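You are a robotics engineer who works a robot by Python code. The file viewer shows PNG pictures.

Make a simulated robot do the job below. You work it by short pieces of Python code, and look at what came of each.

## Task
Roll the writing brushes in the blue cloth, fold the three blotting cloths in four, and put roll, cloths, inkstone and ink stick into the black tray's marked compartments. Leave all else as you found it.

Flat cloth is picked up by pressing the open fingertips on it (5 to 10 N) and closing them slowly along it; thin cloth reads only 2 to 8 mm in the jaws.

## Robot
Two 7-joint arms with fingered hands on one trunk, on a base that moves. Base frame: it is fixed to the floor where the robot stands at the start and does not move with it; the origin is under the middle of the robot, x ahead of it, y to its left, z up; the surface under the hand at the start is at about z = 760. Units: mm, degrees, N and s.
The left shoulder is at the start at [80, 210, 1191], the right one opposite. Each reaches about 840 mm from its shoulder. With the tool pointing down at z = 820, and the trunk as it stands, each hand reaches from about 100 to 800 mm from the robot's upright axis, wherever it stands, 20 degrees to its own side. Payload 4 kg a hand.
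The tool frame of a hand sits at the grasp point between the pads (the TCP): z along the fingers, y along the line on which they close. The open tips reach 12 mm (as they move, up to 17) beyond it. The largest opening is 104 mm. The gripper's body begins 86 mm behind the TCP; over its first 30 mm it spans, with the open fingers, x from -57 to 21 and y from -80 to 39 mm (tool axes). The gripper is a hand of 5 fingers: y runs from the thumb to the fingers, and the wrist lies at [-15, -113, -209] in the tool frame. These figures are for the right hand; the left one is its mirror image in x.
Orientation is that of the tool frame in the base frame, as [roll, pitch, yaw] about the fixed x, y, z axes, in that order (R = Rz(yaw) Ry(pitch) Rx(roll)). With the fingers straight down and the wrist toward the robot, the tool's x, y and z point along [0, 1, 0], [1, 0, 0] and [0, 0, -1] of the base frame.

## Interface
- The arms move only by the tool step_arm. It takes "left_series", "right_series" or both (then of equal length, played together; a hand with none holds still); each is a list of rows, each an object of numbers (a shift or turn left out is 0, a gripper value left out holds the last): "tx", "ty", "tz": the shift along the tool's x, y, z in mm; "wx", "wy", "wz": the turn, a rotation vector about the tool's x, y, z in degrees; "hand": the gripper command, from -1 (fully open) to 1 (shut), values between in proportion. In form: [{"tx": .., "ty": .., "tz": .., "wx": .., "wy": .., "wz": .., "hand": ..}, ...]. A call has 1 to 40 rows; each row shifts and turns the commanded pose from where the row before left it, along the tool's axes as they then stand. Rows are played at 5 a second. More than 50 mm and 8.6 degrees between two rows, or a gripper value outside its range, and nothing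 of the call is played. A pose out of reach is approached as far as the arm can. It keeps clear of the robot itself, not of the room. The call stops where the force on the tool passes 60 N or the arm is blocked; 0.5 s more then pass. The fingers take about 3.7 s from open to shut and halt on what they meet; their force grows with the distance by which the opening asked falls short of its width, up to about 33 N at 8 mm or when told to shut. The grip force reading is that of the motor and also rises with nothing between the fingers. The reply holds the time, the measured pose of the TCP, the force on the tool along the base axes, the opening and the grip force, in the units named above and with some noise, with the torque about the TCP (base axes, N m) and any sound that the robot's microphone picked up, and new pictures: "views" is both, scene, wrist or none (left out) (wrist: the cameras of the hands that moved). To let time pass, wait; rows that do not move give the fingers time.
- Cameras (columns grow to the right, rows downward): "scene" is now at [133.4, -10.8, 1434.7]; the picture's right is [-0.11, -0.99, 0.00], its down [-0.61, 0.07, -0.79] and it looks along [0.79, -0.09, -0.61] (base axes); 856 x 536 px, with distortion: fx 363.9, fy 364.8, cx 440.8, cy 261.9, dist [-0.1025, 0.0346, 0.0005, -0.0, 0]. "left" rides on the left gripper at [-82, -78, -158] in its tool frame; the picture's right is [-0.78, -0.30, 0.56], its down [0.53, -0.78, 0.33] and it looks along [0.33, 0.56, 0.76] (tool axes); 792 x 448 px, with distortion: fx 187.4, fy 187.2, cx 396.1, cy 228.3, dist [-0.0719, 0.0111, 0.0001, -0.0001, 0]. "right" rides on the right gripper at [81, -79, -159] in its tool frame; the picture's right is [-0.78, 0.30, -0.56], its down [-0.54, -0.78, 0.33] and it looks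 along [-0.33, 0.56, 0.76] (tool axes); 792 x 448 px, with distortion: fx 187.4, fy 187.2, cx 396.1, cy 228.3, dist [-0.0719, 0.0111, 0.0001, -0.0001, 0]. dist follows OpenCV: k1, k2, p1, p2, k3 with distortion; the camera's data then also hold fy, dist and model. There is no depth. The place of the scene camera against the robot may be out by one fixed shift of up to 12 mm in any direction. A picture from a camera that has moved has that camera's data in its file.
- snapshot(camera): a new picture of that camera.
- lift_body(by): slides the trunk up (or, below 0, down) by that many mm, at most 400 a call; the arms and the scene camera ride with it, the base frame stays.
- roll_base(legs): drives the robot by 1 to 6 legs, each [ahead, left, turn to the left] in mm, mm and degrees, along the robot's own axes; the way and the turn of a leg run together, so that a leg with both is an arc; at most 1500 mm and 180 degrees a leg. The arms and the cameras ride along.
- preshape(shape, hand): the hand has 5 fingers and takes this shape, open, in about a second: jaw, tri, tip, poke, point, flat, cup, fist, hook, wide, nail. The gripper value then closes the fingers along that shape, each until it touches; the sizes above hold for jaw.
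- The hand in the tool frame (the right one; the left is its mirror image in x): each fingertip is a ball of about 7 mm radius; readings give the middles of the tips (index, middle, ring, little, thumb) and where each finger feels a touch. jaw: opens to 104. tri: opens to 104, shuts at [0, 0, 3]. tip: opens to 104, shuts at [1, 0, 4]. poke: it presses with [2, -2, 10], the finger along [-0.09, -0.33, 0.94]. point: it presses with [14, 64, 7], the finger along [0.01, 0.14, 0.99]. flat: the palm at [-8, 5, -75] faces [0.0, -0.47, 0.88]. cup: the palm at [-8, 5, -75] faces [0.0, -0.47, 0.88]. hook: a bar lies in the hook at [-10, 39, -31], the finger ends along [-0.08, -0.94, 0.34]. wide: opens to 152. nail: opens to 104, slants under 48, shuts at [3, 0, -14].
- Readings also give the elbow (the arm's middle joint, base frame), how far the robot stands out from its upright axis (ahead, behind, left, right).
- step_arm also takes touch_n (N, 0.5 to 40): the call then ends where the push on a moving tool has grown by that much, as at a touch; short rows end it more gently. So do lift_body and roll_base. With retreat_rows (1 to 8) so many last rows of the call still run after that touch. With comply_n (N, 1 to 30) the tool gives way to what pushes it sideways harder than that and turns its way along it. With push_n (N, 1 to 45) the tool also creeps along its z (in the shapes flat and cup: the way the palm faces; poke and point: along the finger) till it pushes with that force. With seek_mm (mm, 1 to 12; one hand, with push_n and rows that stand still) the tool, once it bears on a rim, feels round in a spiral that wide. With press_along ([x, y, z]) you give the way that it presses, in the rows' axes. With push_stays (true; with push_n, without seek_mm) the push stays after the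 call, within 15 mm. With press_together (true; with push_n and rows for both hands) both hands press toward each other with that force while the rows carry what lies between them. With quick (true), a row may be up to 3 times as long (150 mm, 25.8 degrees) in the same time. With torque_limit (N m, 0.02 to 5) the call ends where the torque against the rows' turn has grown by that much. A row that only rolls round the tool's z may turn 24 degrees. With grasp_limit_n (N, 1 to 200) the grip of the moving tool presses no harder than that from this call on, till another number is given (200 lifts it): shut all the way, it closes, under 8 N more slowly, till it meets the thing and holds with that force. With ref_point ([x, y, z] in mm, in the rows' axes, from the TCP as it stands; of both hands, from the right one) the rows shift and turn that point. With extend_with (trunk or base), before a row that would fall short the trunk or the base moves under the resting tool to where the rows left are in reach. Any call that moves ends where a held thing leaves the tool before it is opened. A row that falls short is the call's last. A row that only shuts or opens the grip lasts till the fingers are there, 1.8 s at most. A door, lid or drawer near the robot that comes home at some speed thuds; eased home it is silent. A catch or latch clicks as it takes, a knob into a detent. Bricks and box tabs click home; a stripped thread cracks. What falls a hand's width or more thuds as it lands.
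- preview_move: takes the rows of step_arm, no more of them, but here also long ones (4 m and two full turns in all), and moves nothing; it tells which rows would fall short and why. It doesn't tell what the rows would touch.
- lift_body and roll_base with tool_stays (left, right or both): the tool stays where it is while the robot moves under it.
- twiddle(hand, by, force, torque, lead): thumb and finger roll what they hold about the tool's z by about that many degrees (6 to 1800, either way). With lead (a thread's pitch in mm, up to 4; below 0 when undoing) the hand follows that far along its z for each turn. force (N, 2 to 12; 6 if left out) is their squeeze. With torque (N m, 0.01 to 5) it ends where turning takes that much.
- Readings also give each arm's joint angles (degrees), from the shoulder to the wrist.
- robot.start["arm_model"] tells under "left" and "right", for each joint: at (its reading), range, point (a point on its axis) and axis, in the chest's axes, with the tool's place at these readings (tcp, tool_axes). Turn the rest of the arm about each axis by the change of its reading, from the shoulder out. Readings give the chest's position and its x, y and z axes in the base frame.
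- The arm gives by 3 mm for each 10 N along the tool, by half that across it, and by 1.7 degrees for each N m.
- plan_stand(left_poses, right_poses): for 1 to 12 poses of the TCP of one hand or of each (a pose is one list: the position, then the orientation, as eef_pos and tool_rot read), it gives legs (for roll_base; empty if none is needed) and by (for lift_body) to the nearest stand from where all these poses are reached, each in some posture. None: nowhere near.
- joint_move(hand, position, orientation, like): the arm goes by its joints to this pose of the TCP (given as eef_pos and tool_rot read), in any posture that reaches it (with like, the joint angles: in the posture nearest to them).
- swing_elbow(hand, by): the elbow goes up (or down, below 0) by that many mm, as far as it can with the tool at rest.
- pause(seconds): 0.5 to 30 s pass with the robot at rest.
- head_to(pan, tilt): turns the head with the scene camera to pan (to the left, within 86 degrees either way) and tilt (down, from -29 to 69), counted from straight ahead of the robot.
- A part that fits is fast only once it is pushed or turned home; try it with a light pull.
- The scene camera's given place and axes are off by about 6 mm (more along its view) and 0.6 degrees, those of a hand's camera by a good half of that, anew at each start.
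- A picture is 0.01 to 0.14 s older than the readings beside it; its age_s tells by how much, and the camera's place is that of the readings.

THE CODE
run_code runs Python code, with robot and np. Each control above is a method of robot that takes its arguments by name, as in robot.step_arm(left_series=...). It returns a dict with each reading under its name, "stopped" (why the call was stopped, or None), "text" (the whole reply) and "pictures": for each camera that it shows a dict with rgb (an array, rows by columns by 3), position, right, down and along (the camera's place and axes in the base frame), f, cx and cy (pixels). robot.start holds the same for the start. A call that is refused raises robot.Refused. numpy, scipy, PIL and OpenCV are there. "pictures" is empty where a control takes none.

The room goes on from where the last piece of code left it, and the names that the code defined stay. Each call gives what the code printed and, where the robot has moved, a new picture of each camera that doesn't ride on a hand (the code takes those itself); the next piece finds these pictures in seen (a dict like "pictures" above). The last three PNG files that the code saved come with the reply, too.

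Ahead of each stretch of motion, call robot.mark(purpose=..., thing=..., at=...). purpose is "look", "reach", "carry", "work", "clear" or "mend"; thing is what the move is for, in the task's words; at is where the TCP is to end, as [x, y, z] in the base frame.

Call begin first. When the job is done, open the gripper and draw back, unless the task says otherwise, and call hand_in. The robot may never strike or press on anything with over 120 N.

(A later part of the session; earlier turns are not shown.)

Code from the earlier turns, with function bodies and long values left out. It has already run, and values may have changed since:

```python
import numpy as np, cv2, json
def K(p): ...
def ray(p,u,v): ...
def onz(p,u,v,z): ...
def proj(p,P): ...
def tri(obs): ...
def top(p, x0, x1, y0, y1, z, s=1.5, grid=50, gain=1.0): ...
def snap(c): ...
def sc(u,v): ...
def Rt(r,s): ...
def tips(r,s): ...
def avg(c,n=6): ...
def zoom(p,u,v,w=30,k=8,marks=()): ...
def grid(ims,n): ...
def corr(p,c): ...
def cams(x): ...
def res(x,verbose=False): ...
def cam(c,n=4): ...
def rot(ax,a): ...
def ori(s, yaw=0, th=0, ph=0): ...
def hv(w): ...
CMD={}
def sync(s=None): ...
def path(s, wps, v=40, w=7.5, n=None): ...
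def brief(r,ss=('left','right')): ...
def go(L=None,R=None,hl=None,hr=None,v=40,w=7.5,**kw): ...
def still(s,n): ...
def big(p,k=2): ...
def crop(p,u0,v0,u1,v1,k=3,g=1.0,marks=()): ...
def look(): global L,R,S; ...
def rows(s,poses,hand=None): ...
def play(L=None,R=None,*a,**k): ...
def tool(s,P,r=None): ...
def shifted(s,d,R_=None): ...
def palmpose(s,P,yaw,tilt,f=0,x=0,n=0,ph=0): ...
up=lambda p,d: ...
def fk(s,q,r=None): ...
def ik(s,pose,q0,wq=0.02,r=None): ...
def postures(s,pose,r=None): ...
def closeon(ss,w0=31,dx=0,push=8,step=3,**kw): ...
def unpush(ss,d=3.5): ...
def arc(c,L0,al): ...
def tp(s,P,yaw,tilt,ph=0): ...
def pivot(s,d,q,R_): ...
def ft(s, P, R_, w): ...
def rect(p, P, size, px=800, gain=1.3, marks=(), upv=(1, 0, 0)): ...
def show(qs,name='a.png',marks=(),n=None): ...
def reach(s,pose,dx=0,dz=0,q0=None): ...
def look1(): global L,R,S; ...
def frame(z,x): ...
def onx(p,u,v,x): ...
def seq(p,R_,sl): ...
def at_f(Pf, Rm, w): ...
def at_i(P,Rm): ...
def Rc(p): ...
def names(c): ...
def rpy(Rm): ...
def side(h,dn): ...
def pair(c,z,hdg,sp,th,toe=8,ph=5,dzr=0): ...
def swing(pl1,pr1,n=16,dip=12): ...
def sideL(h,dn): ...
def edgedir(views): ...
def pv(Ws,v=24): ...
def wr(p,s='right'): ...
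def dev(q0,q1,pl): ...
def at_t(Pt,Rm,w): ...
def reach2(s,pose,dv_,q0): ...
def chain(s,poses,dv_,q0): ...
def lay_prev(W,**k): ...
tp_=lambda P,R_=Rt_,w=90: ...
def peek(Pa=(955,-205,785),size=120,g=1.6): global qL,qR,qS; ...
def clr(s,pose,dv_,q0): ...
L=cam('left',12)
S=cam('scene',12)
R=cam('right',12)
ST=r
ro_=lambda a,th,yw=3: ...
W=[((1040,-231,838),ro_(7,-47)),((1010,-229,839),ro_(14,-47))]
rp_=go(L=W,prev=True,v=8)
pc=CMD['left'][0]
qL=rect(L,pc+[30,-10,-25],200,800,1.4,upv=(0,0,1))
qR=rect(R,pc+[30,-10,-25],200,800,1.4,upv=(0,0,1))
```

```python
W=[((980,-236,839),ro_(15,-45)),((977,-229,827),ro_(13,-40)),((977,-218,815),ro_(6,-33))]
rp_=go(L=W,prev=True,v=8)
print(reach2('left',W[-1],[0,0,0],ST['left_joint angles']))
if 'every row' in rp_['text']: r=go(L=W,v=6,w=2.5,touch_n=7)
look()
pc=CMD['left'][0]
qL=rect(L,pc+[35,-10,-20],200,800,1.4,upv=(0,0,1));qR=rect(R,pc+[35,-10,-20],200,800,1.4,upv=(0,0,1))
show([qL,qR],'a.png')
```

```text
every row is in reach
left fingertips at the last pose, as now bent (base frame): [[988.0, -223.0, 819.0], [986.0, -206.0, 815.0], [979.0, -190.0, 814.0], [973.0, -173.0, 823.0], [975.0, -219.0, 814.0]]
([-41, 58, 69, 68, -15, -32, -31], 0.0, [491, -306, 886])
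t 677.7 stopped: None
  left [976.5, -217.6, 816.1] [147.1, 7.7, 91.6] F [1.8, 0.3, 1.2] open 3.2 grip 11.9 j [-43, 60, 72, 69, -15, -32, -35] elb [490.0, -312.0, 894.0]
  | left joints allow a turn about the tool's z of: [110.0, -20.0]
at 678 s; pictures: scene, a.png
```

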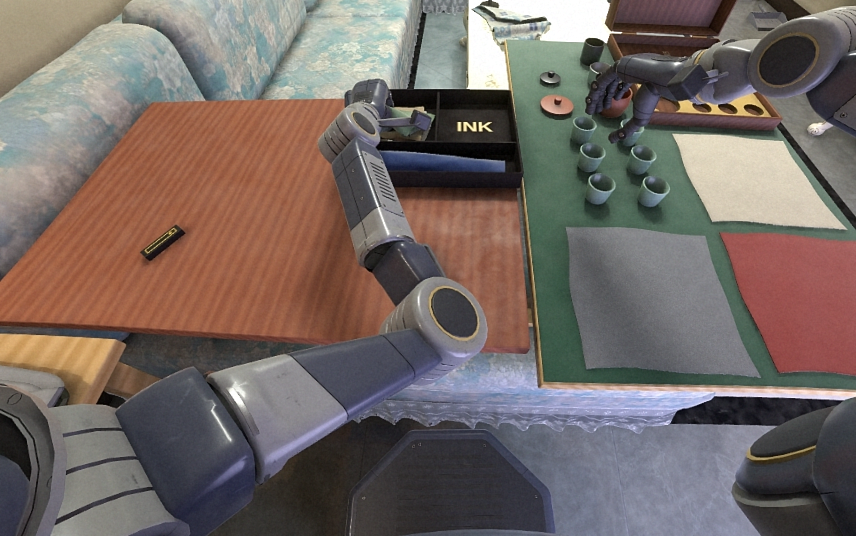

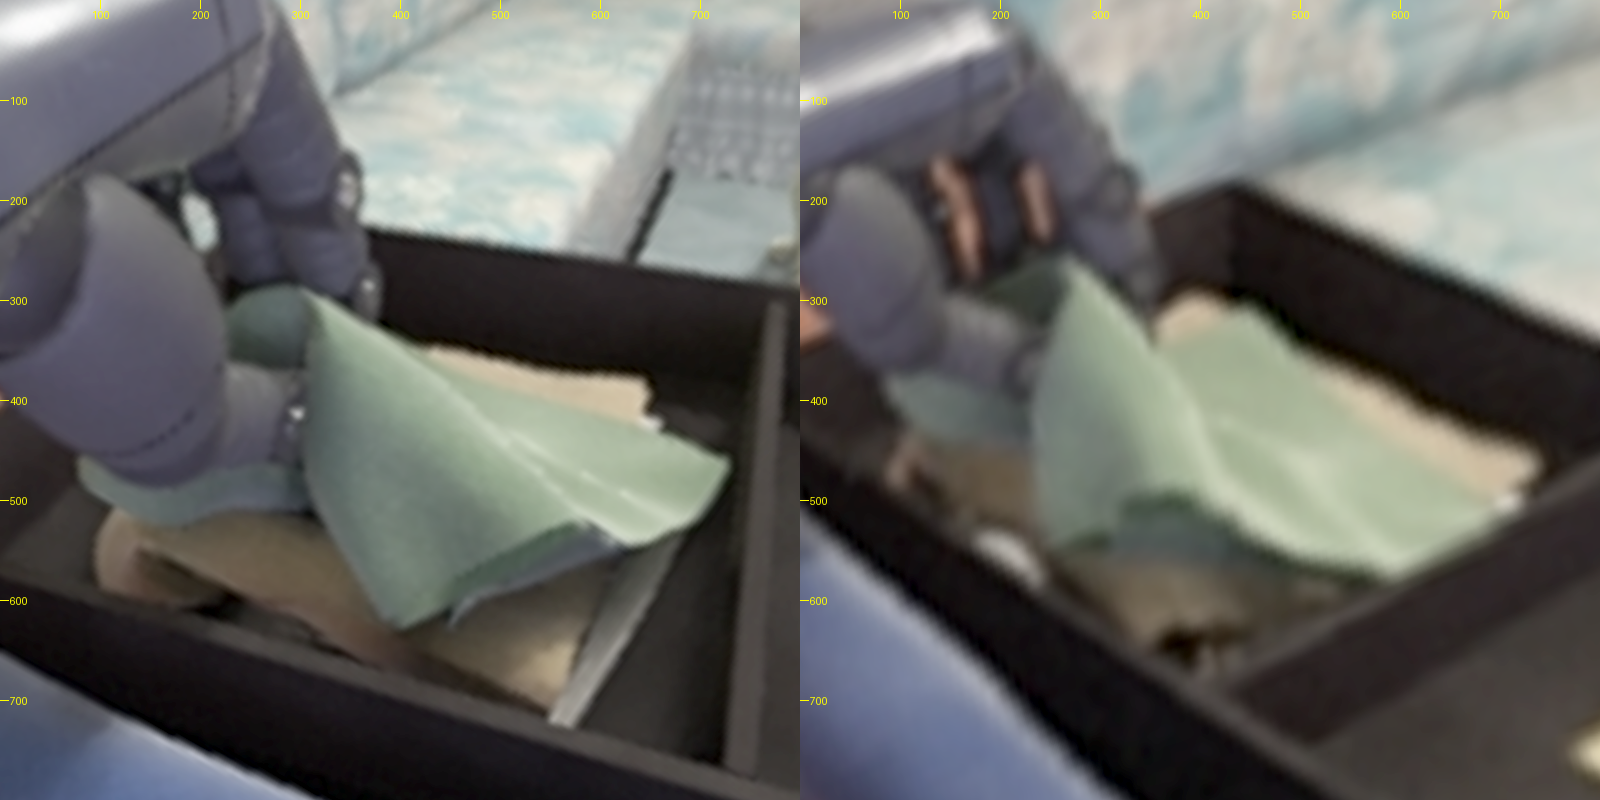

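```python
for nm_,obs in [('nr outer',[(qL,400,628),(qR,255,555)]),('nr inner',[(qL,450,622),(qR,315,565)]),('fr',[(qL,728,462),(qR,705,510)]),('right top',[(qL,585,522),(qR,385,497)]),('nl',[(qL,78,465),(qR,88,385)]),('apex',[(qL,300,290),(qR,262,258)])]:
    X_,er_=tri(obs);print(nm_,X_.round(),(X_-pc).round(),er_)
for zz_ in (780,786): print(onz(qL,728,462,zz_).round(),onz(qR,445,308,zz_).round(),onz(qR,365,350,zz_).round())
show([rect(S,(1010,-240,795),220,800,1.5,upv=(0,0,1))],'a.png');print(tips(ST,'left').round())
```

```text
nr outer [ 943. -252.  792.] [-34. -34. -23.] [0.1, 0.1]
nr inner [ 954. -258.  786.] [-23. -40. -29.] [1.1, 1.1]
fr [1032. -308.  785.] [ 55. -90. -30.] [3.8, 3.8]
right top [ 955. -281.  816.] [-22. -63.   1.] [0.2, 0.2]
nl [ 958. -172.  799.] [-19.  46. -16.] [0.6, 0.6]
apex [ 975. -220.  843.] [-2. -2. 28.] [1.3, 1.3]
[1033. -309.  780.] [1077. -181.  780.] [1043. -183.  780.]
[1024. -308.  786.] [1069. -189.  786.] [1036. -191.  786.]
[[ 988. -223.  819.]
 [ 986. -206.  816.]
 [ 979. -190.  815.]
 [ 974. -173.  823.]
 [ 975. -218.  814.]]
at 678 s; pictures: a.png
```

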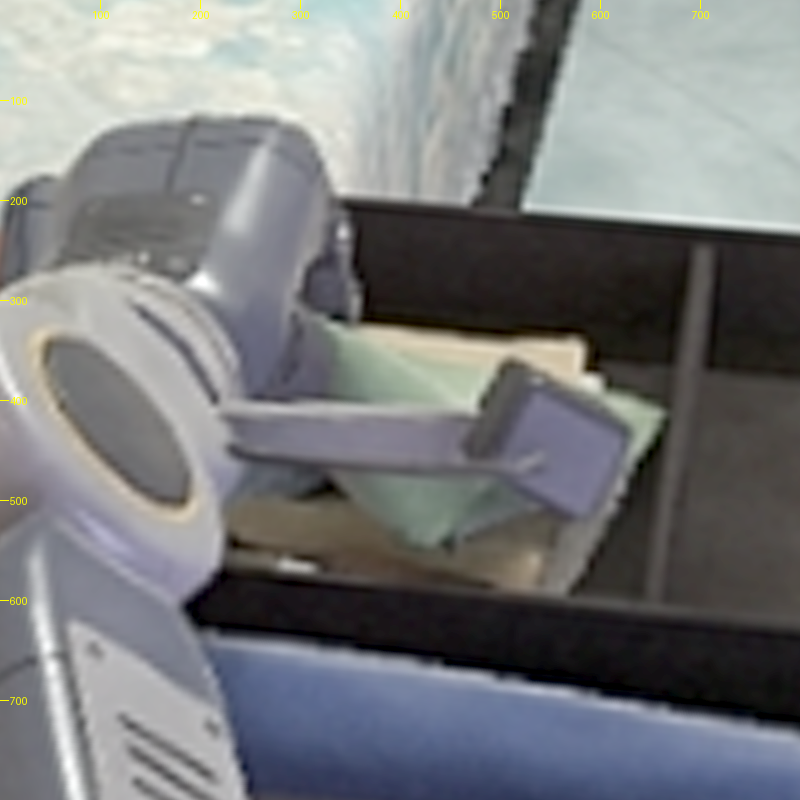

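```python
robot.mark(purpose='mend',thing='green blotting cloth (lies askew)',at=[992,-222,808])
W=[((992,-222,850),ro_(6,-42,5)),((1035,-224,897),ro_(3,-50,6)),((1085,-221,926),ro_(0,-57,8)),((1121,-218,922),ro_(0,-61,8)),((1121,-218,897),ro_(0,-61,8))]
q=chain('left',W,[0,0,0],ST['left_joint angles'])
rp_=go(L=W,prev=True,v=12)
if 'every row' in rp_['text']: r=go(L=W,v=12,w=3)
look()
pc=CMD['left'][0]
qL=rect(L,pc+[0,0,-50],240,800,1.4,upv=(0,0,1));qR=rect(R,pc+[0,0,-50],240,800,1.4,upv=(0,0,1))
show([qL,qR],'a.png')
```

```text
[992, -222, 850] ([-43, 59, 69, 68, -11, -22, -35], 0.0, [487, -313, 890])
[1035, -224, 897] ([-37, 63, 63, 57, -11, -11, -37], 0.0, [513, -299, 905])
[1085, -221, 926] ([-28, 68, 57, 39, -12, 4, -37], 0.0, [549, -268, 927])
[1121, -218, 922] ([-16, 73, 52, 14, -15, 19, -34], 0.0, [584, -220, 953])
[1121, -218, 897] ([-13, 73, 51, 7, -15, 25, -33], 0.0, [588, -206, 952])
every row is in reach
left fingertips at the last pose, as now bent (base frame): [[1130.0, -222.0, 906.0], [1127.0, -205.0, 904.0], [1119.0, -190.0, 901.0], [1108.0, -175.0, 908.0], [1120.0, -218.0, 896.0]]
t 684.0 stopped: None
  left [1120.6, -217.8, 897.8] [119.1, 1.1, 96.3] F [3.0, 1.0, 1.7] open 3.2 grip 12.6 j [-15, 72, 49, 12, -13, 22, -32] elb [582.0, -212.0, 944.0]
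  | left joints allow a turn about the tool's z of: [60.0, -10.0]
at 684 s; pictures: scene, a.png
```

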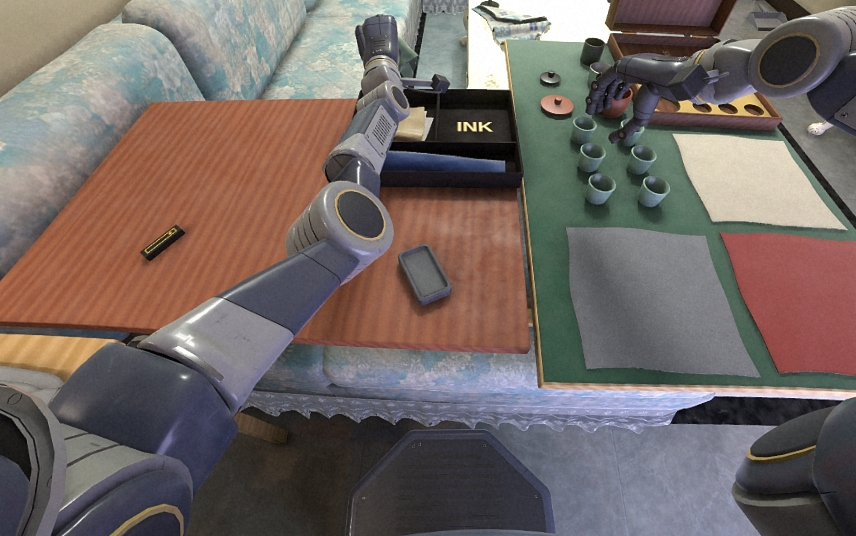

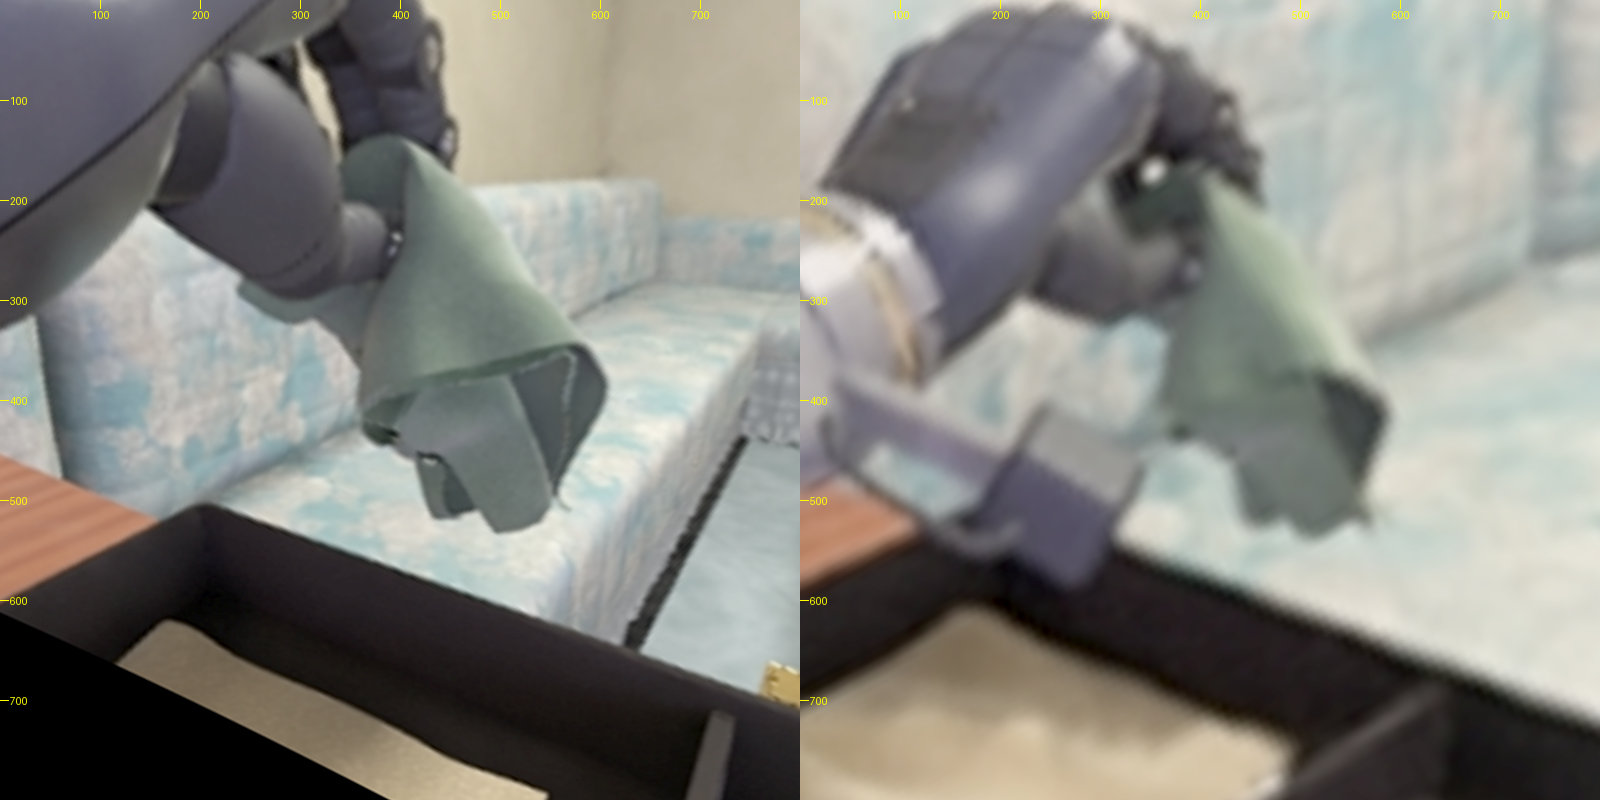

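```python
L=cam('left',14);S=cam('scene',14);R=cam('right',14)
Pa=pc+[8,-25,-68]
qL=rect(L,Pa,120,900,2.0,upv=(0,0,1));qS=rect(S,Pa,120,900,2.0,upv=(0,0,1));qR=rect(R,Pa,120,900,2.0,upv=(0,0,1))
def enh(q,lo=None,hi=None):
    im=q['rgb'].astype('f4');b_=cv2.GaussianBlur(im,(0,0),25);o_=np.clip(b_*0.6+50+(im-b_)*2.2,0,255).astype('u1');q2=dict(q);q2['rgb']=o_;return q2
show([enh(qL),enh(qR)],'a.png');show([enh(qS)],'b.png')
```

```text
at 684 s; pictures: a.png, b.png
```

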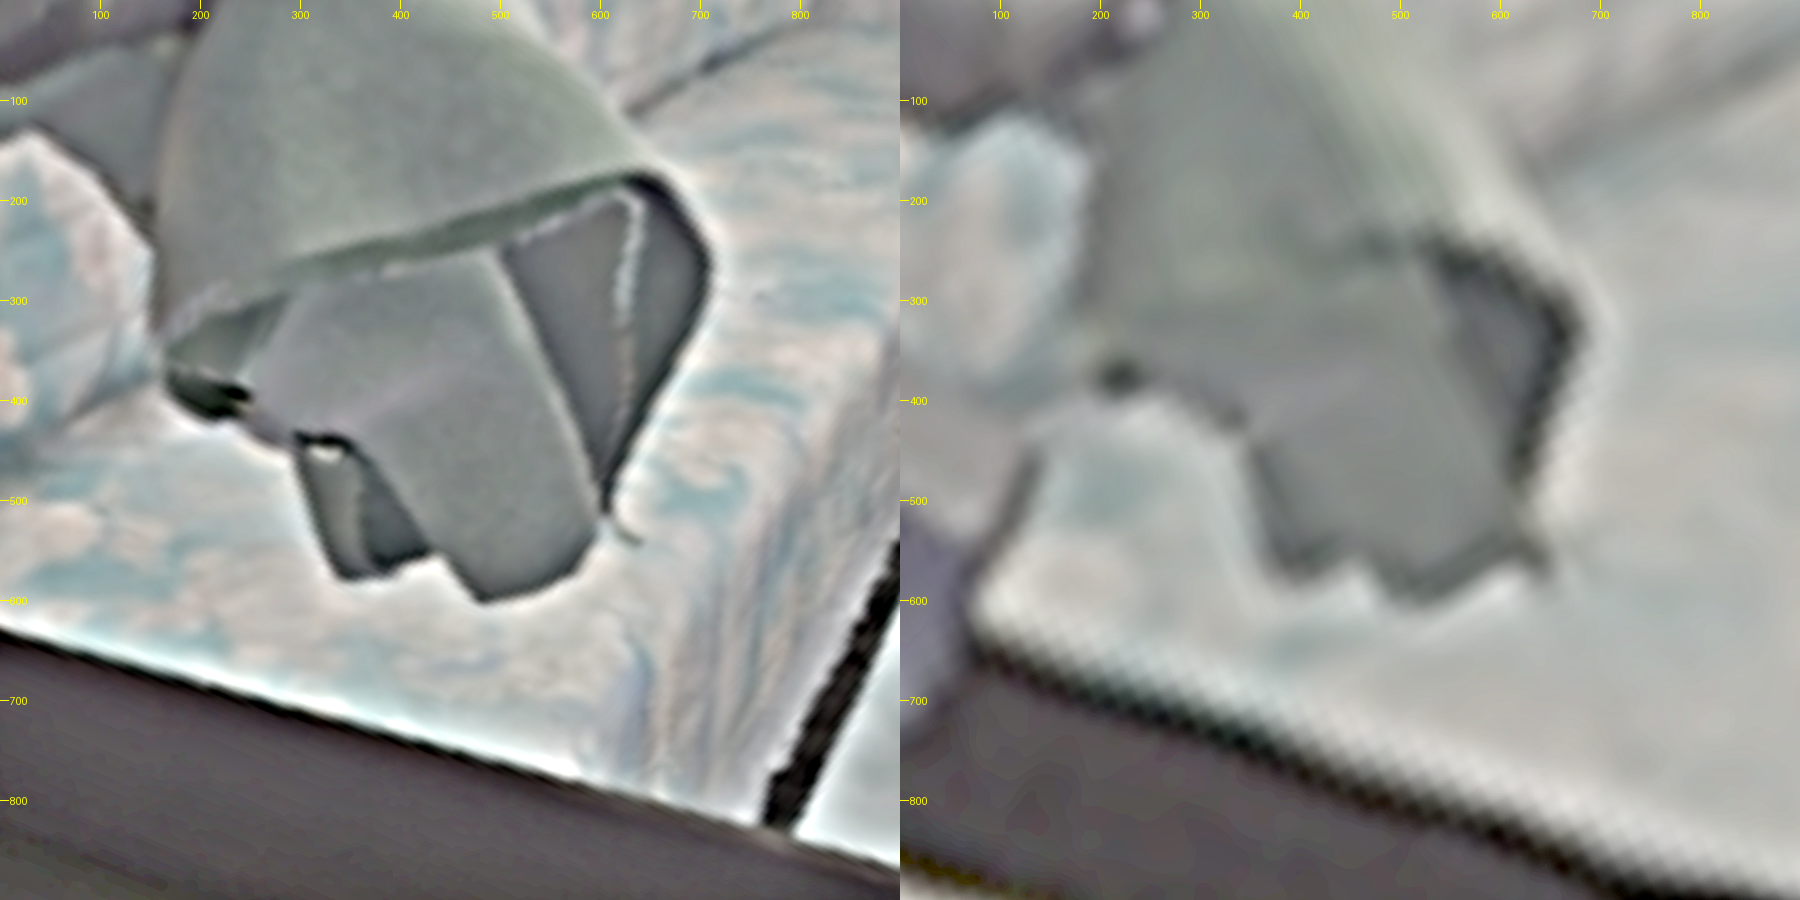

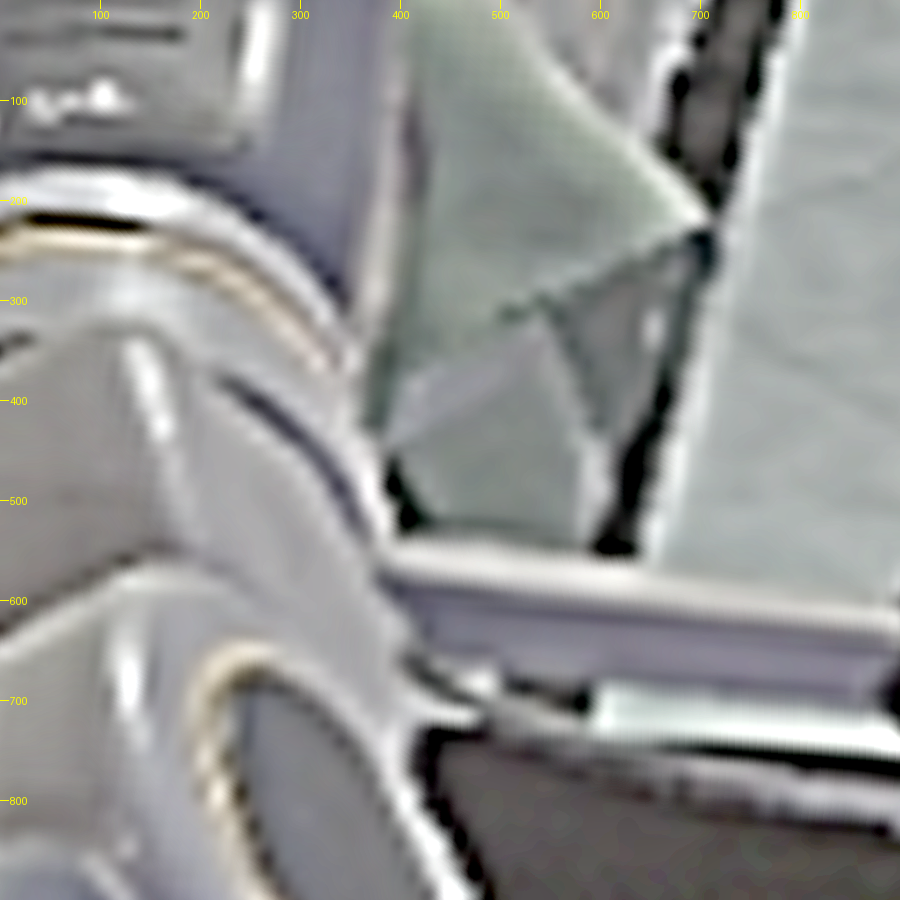

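```python
for nm_,obs in [('L4',[(qL,345,578),(qR,388,580)]),('L3',[(qL,485,600),(qR,505,606)]),('L1',[(qL,640,543),(qR,650,575)]),('notch',[(qL,325,440),(qR,330,415)]),('end',[(qL,205,390),(qR,218,377)]),('kink',[(qL,710,270),(qR,680,322),(qS,712,225)])]:
    X_,er_=tri(obs);print(nm_,X_.round(),(X_-pc).round(),er_)
for dz_ in (0,-30):
  for P_ in [((1118,-268,893),ori('left',2,-58,2)),((1116,-268,866),ori('left',2,-55,2)),((1112,-268,866),ori('left',2,-55,2)),((1116,-268,866),ori('left',-6,-55,2)),((1116,-268,866),ori('left',10,-55,2))]:
    print(dz_,P_[0],reach2('left',P_,[0,0,dz_],ST['left_joint angles']))
```

```text
L4 [1154. -214.  792.] [  33.    4. -105.] [0.7, 0.7]
L3 [1140. -244.  801.] [ 19. -26. -96.] [0.6, 0.6]
L1 [1144. -266.  812.] [ 23. -48. -85.] [0.7, 0.7]
notch [1123. -227.  831.] [  2.  -9. -66.] [1.0, 1.0]
end [1118. -213.  837.] [ -3.   5. -60.] [0.4, 0.4]
kink [1135. -276.  856.] [ 14. -58. -41.] [1.0, 3.6, 4.3]
0 (1118, -268, 893) ([-15, 74, 48, 7, -14, 20, -31], 0.0, [586, -216, 954])
0 (1116, -268, 866) ([-14, 73, 50, 4, -13, 20, -34], 1.0, [587, -211, 953])
0 (1112, -268, 866) ([-16, 72, 50, 8, -13, 18, -33], 0.0, [581, -219, 945])
0 (1116, -268, 866) ([-11, 72, 29, 6, -26, 15, -1], 0.0, [589, -189, 942])
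0 (1116, -268, 866) ([-17, 74, 61, 4, -5, 26, -51], 8.3, [583, -228, 959])
-30 (1118, -268, 893) ([-18, 74, 50, 15, -13, 14, -33], 0.0, [581, -231, 926])
-30 (1116, -268, 866) ([-18, 74, 53, 12, -12, 13, -37], 0.0, [582, -229, 925])
-30 (1112, -268, 866) ([-19, 72, 52, 16, -13, 12, -35], 0.0, [576, -235, 918])
-30 (1116, -268, 866) ([-12, 70, 16, 15, -15, 8, 1], 0.1, [585, -187, 902])
-30 (1116, -268, 866) ([-18, 77, 63, 4, -2, 26, -57], 1.9, [587, -231, 944])
at 684 s; pictures: none, as the robot has not moved
```

```python
W=[((1116,-268,893),ori('left',2,-58,2)),((1107,-272,874),ori('left',2,-56,2)),((1096,-262,871),ori('left',3,-55,2)),((1085,-235,867),ori('left',5,-54,2)),((1074,-204,860),ori('left',8,-52,2))]
rp_=go(L=W,prev=True,v=9)
if 'every row' in rp_['text']: r=go(L=W,v=8,w=2.5)
L=cam('left',8);S=cam('scene',8);R=cam('right',8)
pc=CMD['left'][0]
qL=rect(L,pc+[15,-20,-35],190,800,1.7,upv=(0,0,1));qR=rect(R,pc+[15,-20,-35],190,800,1.7,upv=(0,0,1));qS=rect(S,pc+[15,-20,-35],190,800,1.7,upv=(0,0,1))
show([qL,qR],'a.png');show([qS],'b.png')
```

```text
every row is in reach
left fingertips at the last pose, as now bent (base frame): [[1084.0, -208.0, 867.0], [1081.0, -191.0, 865.0], [1073.0, -176.0, 864.0], [1063.0, -161.0, 872.0], [1074.0, -204.0, 859.0]]
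t 689.3 stopped: None
  left [1072.9, -203.5, 861.4] [128.1, 1.2, 96.3] F [4.0, 0.0, 0.4] open 3.2 grip 12.3 j [-27, 62, 55, 41, -13, 1, -32] elb [538.0, -257.0, 898.0]
  | left joints allow a turn about the tool's z of: [0.0, -50.0]
at 689 s; pictures: scene, a.png, b.png
```

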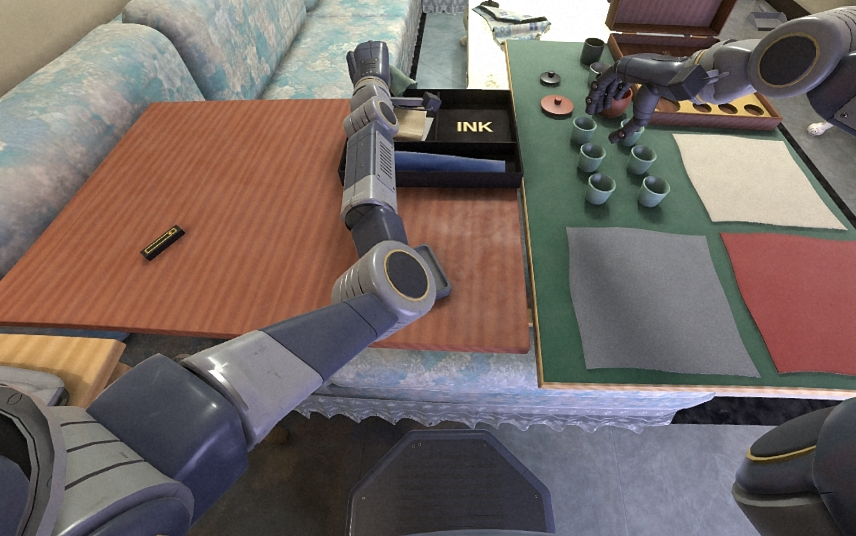

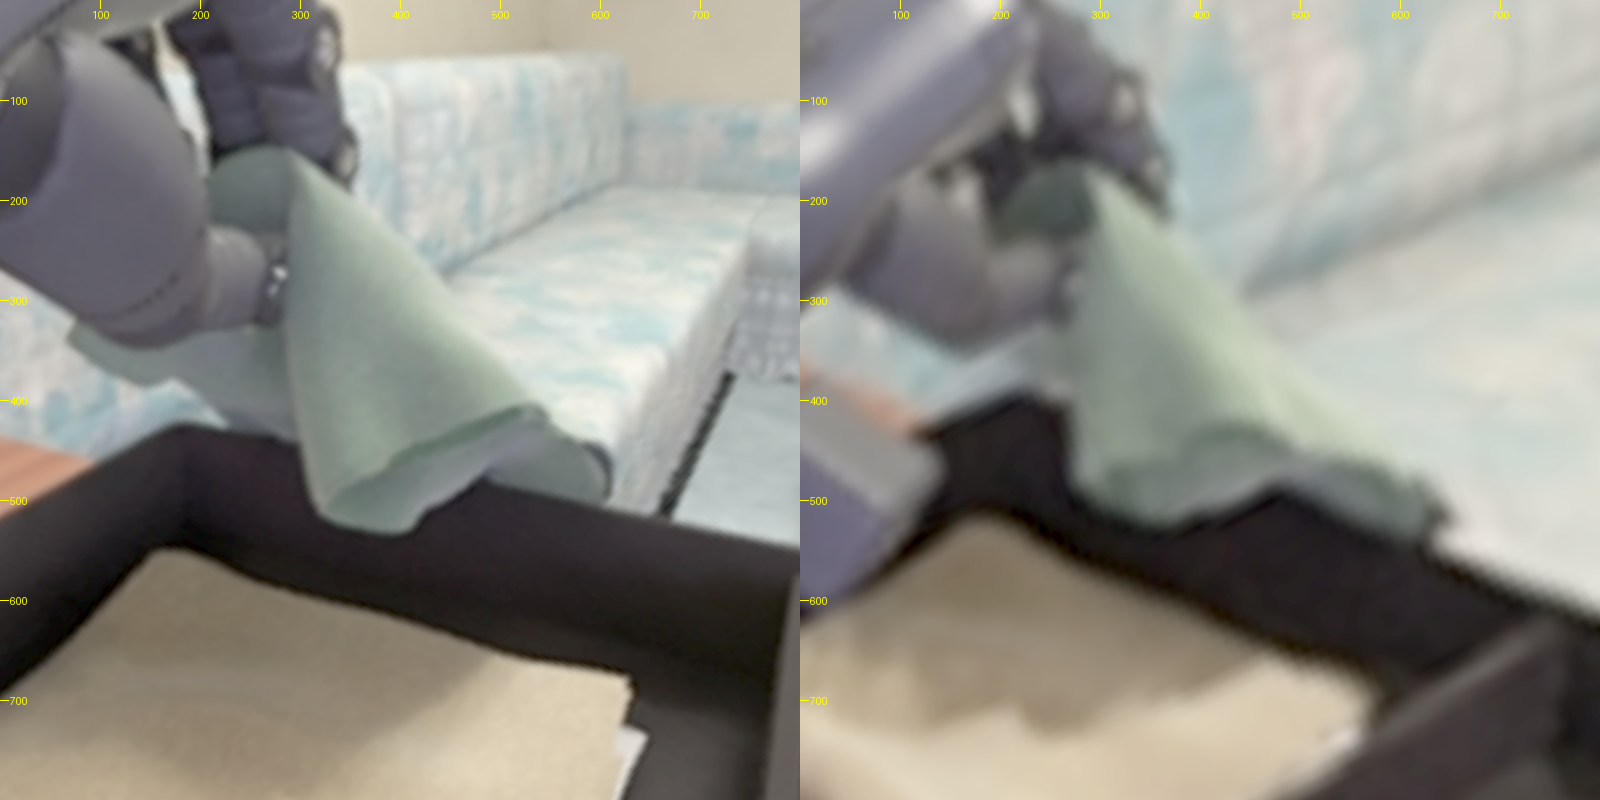

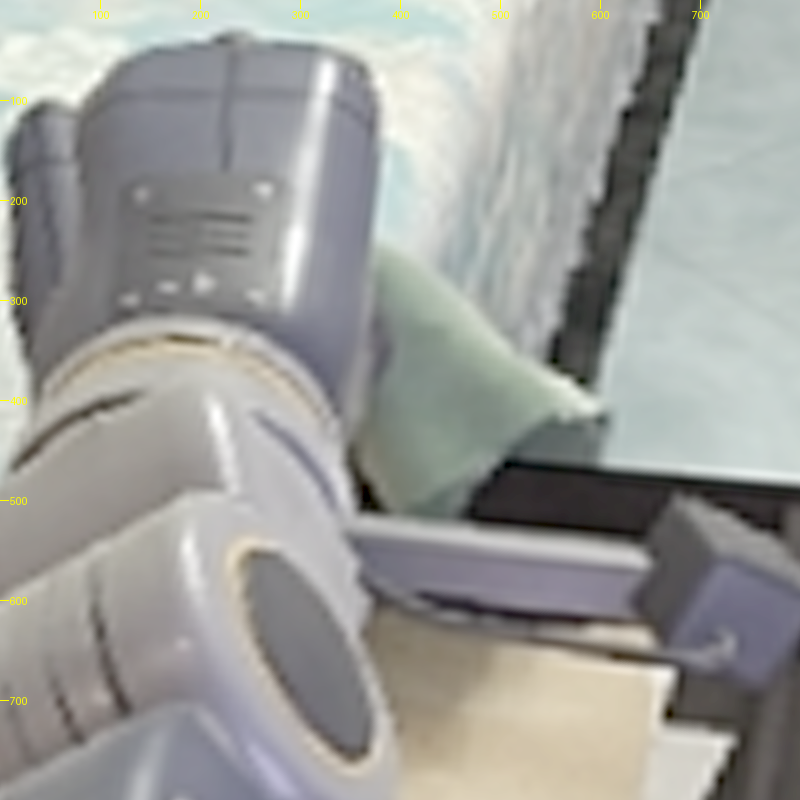

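```python
W=[((1058,-207,841),ro_(3,-50,9)),((1038,-215,832),ro_(7,-48,10)),((1020,-223,829),ro_(10,-47,10))]
rp_=go(L=W,prev=True,v=8)
if 'every row' in rp_['text']: r=go(L=W,v=6,w=2.5,touch_n=8)
L=cam('left',8);S=cam('scene',8);R=cam('right',8)
pc=CMD['left'][0]
qL=rect(L,pc+[30,-15,-25],200,800,1.6,upv=(0,0,1));qR=rect(R,pc+[30,-15,-25],200,800,1.6,upv=(0,0,1));qS=rect(S,pc+[30,-15,-25],200,800,1.6,upv=(0,0,1))
show([qL,qR],'a.png');show([qS],'b.png')
```

```text
every row is in reach
left fingertips at the last pose, as now bent (base frame): [[1031.0, -225.0, 836.0], [1027.0, -209.0, 831.0], [1018.0, -195.0, 827.0], [1008.0, -179.0, 834.0], [1019.0, -224.0, 828.0]]
t 693.5 stopped: None
  left [1019.8, -222.1, 830.0] [134.3, 11.2, 98.7] F [3.4, -0.3, 0.3] open 3.2 grip 11.3 j [-41, 59, 70, 57, -12, -6, -31] elb [496.0, -305.0, 892.0]
  | left joints allow a turn about the tool's z of: [130.0, -90.0]
at 694 s; pictures: scene, a.png, b.png
```

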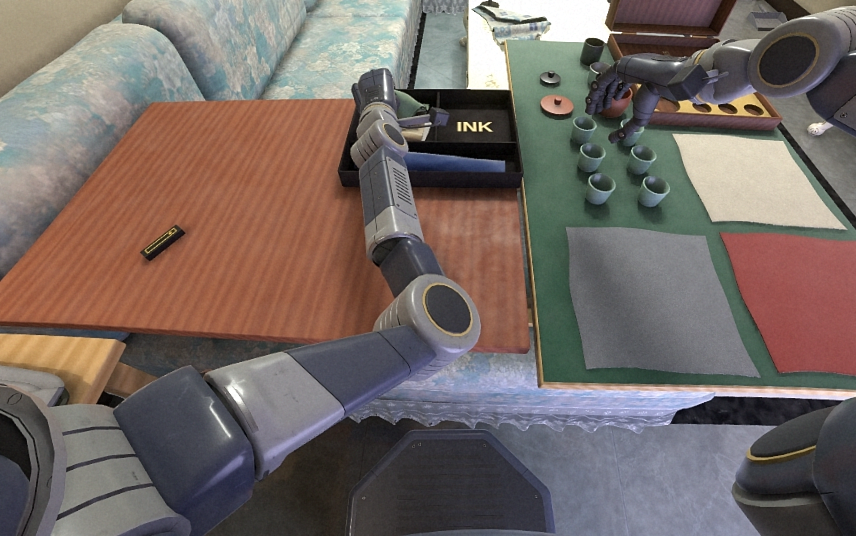

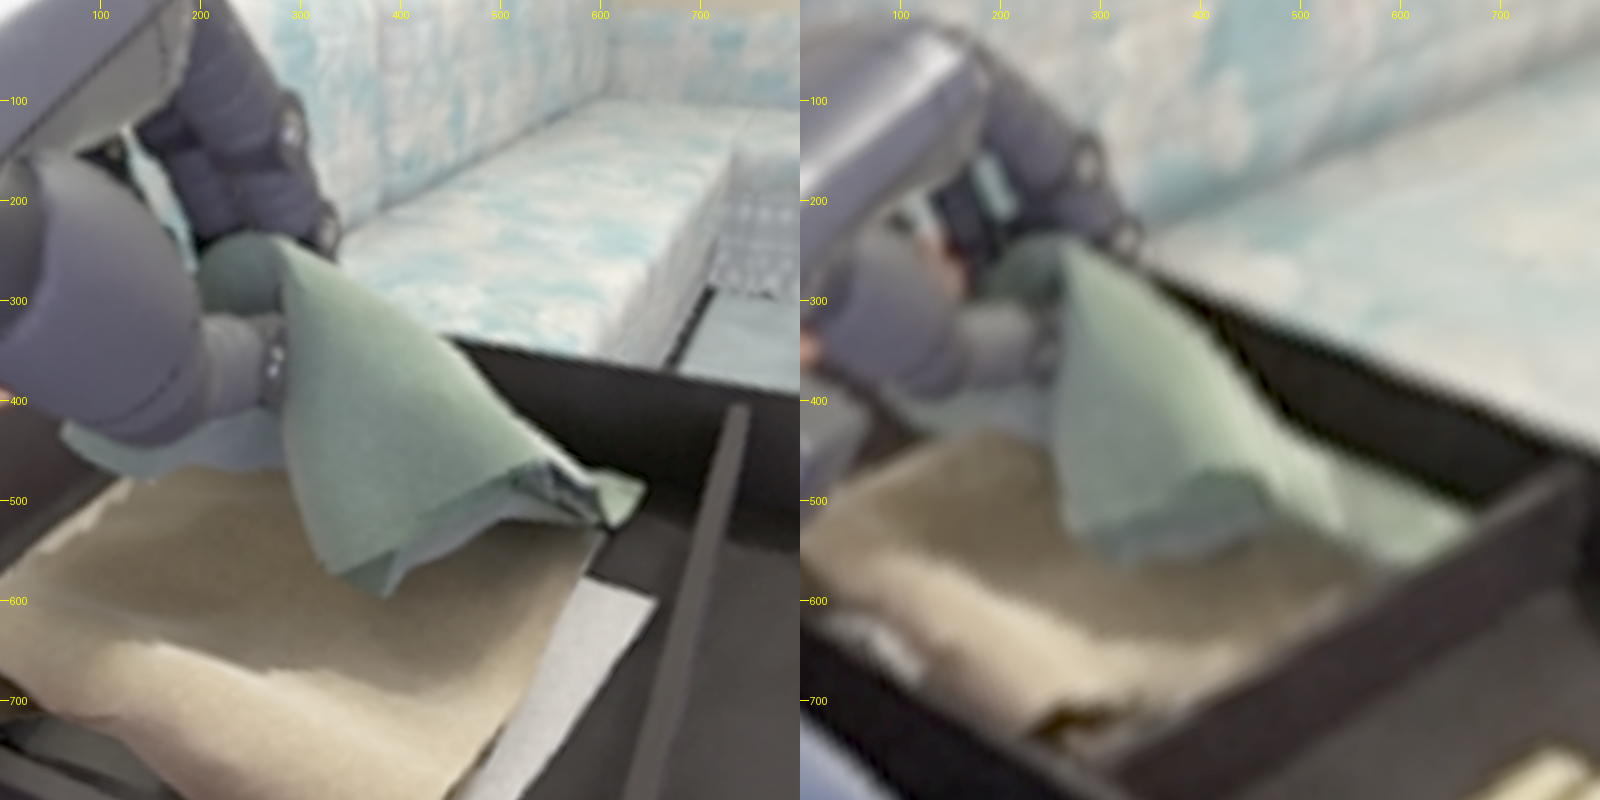

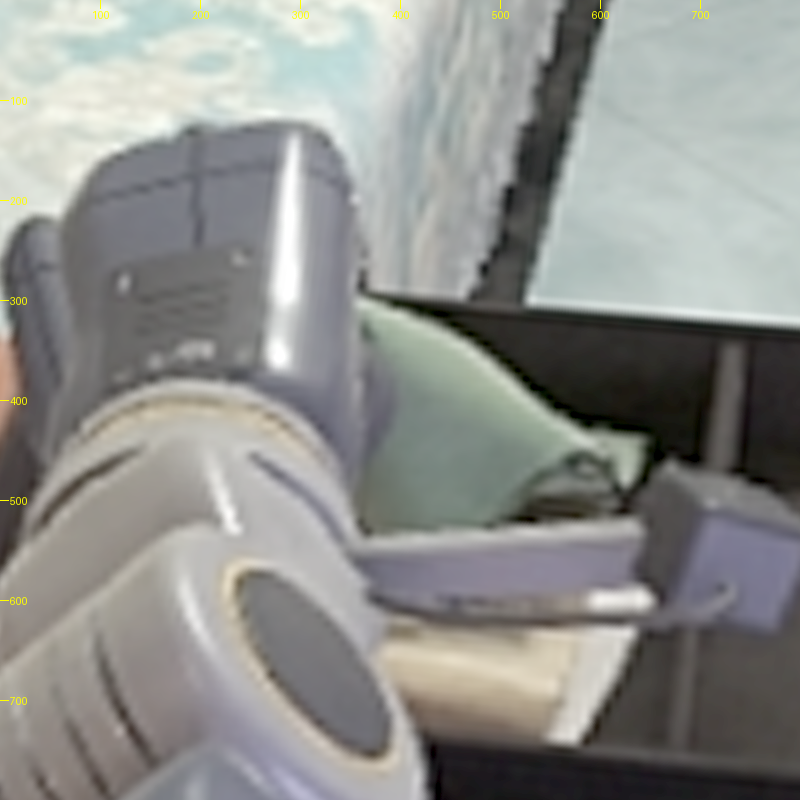

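```python
print(onz(qL,645,487,775).round(),tri([(qL,385,597),(qR,320,570)]),tri([(qL,330,575),(qR,265,545)]))
W=[((1005,-229,829),ro_(12,-45,10)),((993,-232,827),ro_(12,-42,9)),((989,-226,817),ro_(9,-36,7)),((988,-219,808),ro_(5,-30,5))]
rp_=go(L=W,prev=True,v=8)
if 'every row' in rp_['text']: r=go(L=W,v=5,w=2.5,touch_n=7)
L=cam('left',8);S=cam('scene',8);R=cam('right',8)
pc=CMD['left'][0]
qL=rect(L,pc+[30,-15,-15],200,800,1.6,upv=(0,0,1));qR=rect(R,pc+[30,-15,-15],200,800,1.6,upv=(0,0,1));qS=rect(S,pc+[30,-15,-15],200,800,1.6,upv=(0,0,1))
show([qL,qR],'a.png');show([qS],'b.png')
```

```text
[1080. -297.  775.] (array([1002.57393452, -254.48332937,  782.6780663 ]), [0.3, 0.3]) (array([ 993.35274046, -246.24067233,  791.41424425]), [0.6, 0.6])
every row is in reach
left fingertips at the last pose, as now bent (base frame): [[1000.0, -223.0, 811.0], [997.0, -206.0, 808.0], [989.0, -191.0, 807.0], [984.0, -174.0, 817.0], [986.0, -219.0, 807.0]]
t 697.0 stopped: None
  left [987.3, -218.4, 809.0] [150.4, 6.8, 94.2] F [2.0, -0.2, 1.0] open 3.2 grip 12.1 j [-42, 67, 79, 64, -26, -29, -35] elb [506.0, -323.0, 930.0]
  | left joints allow a turn about the tool's z of: [100.0, -10.0]
at 697 s; pictures: scene, a.png, b.png
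```

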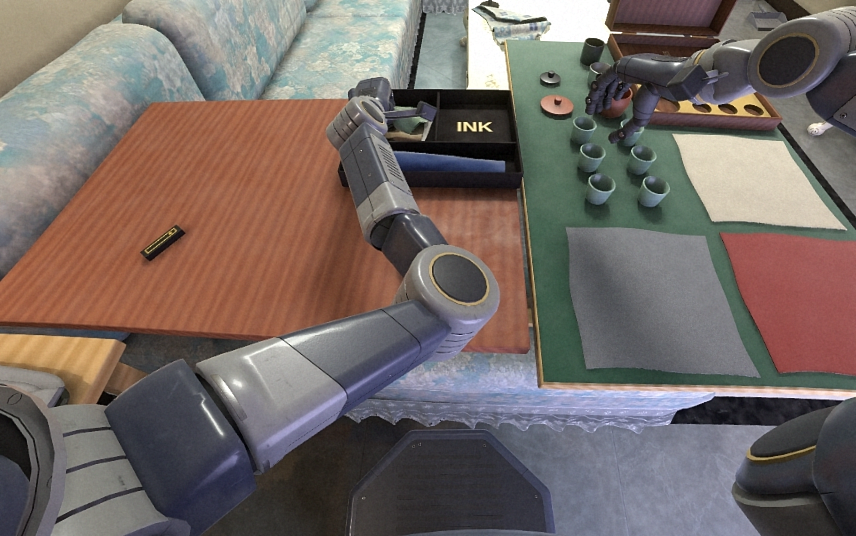

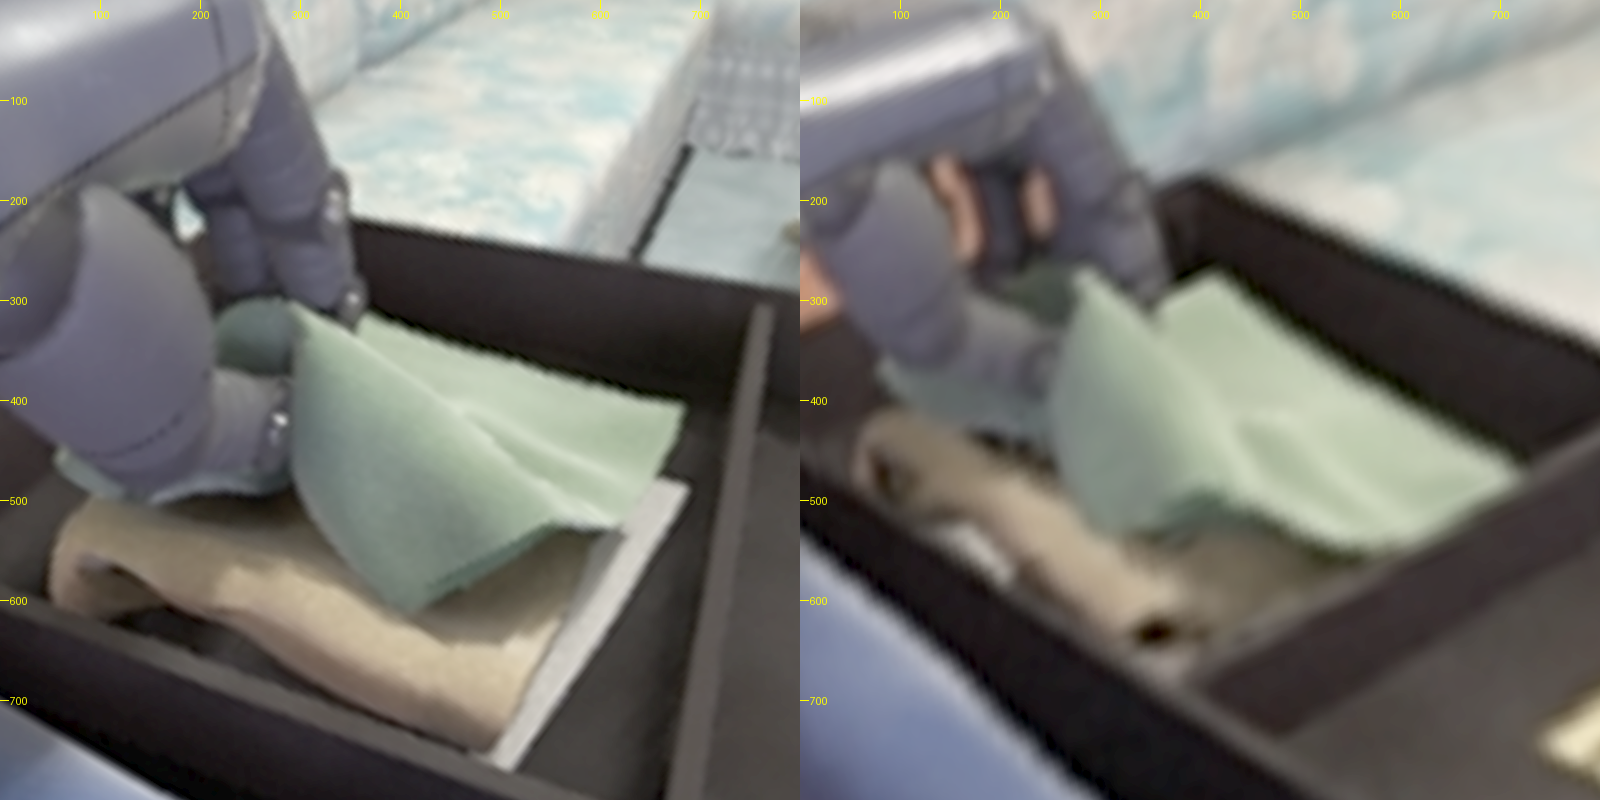

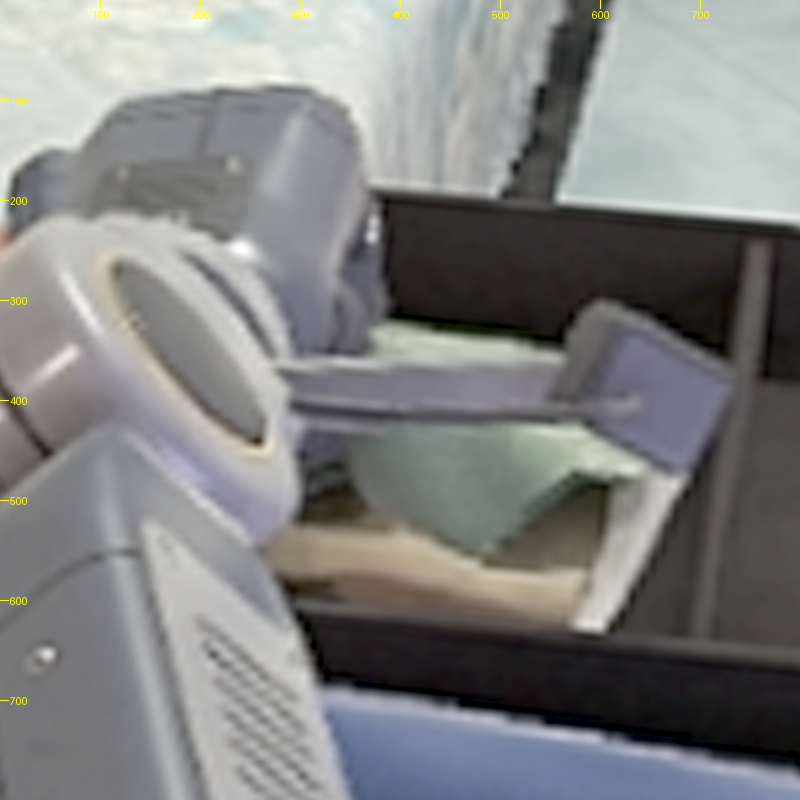

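```python
robot.mark(purpose='clear',thing='green blotting cloth',at=[958,-219,875])
p0=CMD['left'][0].copy();R_=CMD['left'][1]
ws=[hv(w) for w in [12,20,28,35,40,42,42,42]]
P_=[(p0+d_,R_) for d_ in np.array([[-1,0,1],[-2,0,3],[-5,0,6],[-9,0,10],[-14,0,16],[-20,0,28],[-26,0,46],[-30,0,66]])]
r=play(P_,None,ws)
L=cam('left',8);S=cam('scene',8);R=cam('right',8)
Pa=(1005,-232,790)
qL=rect(L,Pa,200,600,1.4,upv=(0,0,1));qR=rect(R,Pa,200,600,1.4,upv=(0,0,1));qS=rect(S,Pa,200,600,1.4,upv=(0,0,1))
show([qL,qR,qS],'a.png')
top(L,900,1130,-350,-120,785,3.5,grid=20,gain=1.3).save('b.png')
```

```text
t 699.0 stopped: None
  left [956.9, -217.8, 875.1] [150.4, 6.8, 94.2] F [1.2, 0.0, -0.6] open 41.6 grip 0.0 j [-48, 72, 78, 77, -32, -38, -34] elb [492.0, -349.0, 956.0]
  | left joints allow a turn about the tool's z of: [120.0, -20.0]
at 699 s; pictures: scene, a.png, b.png
```

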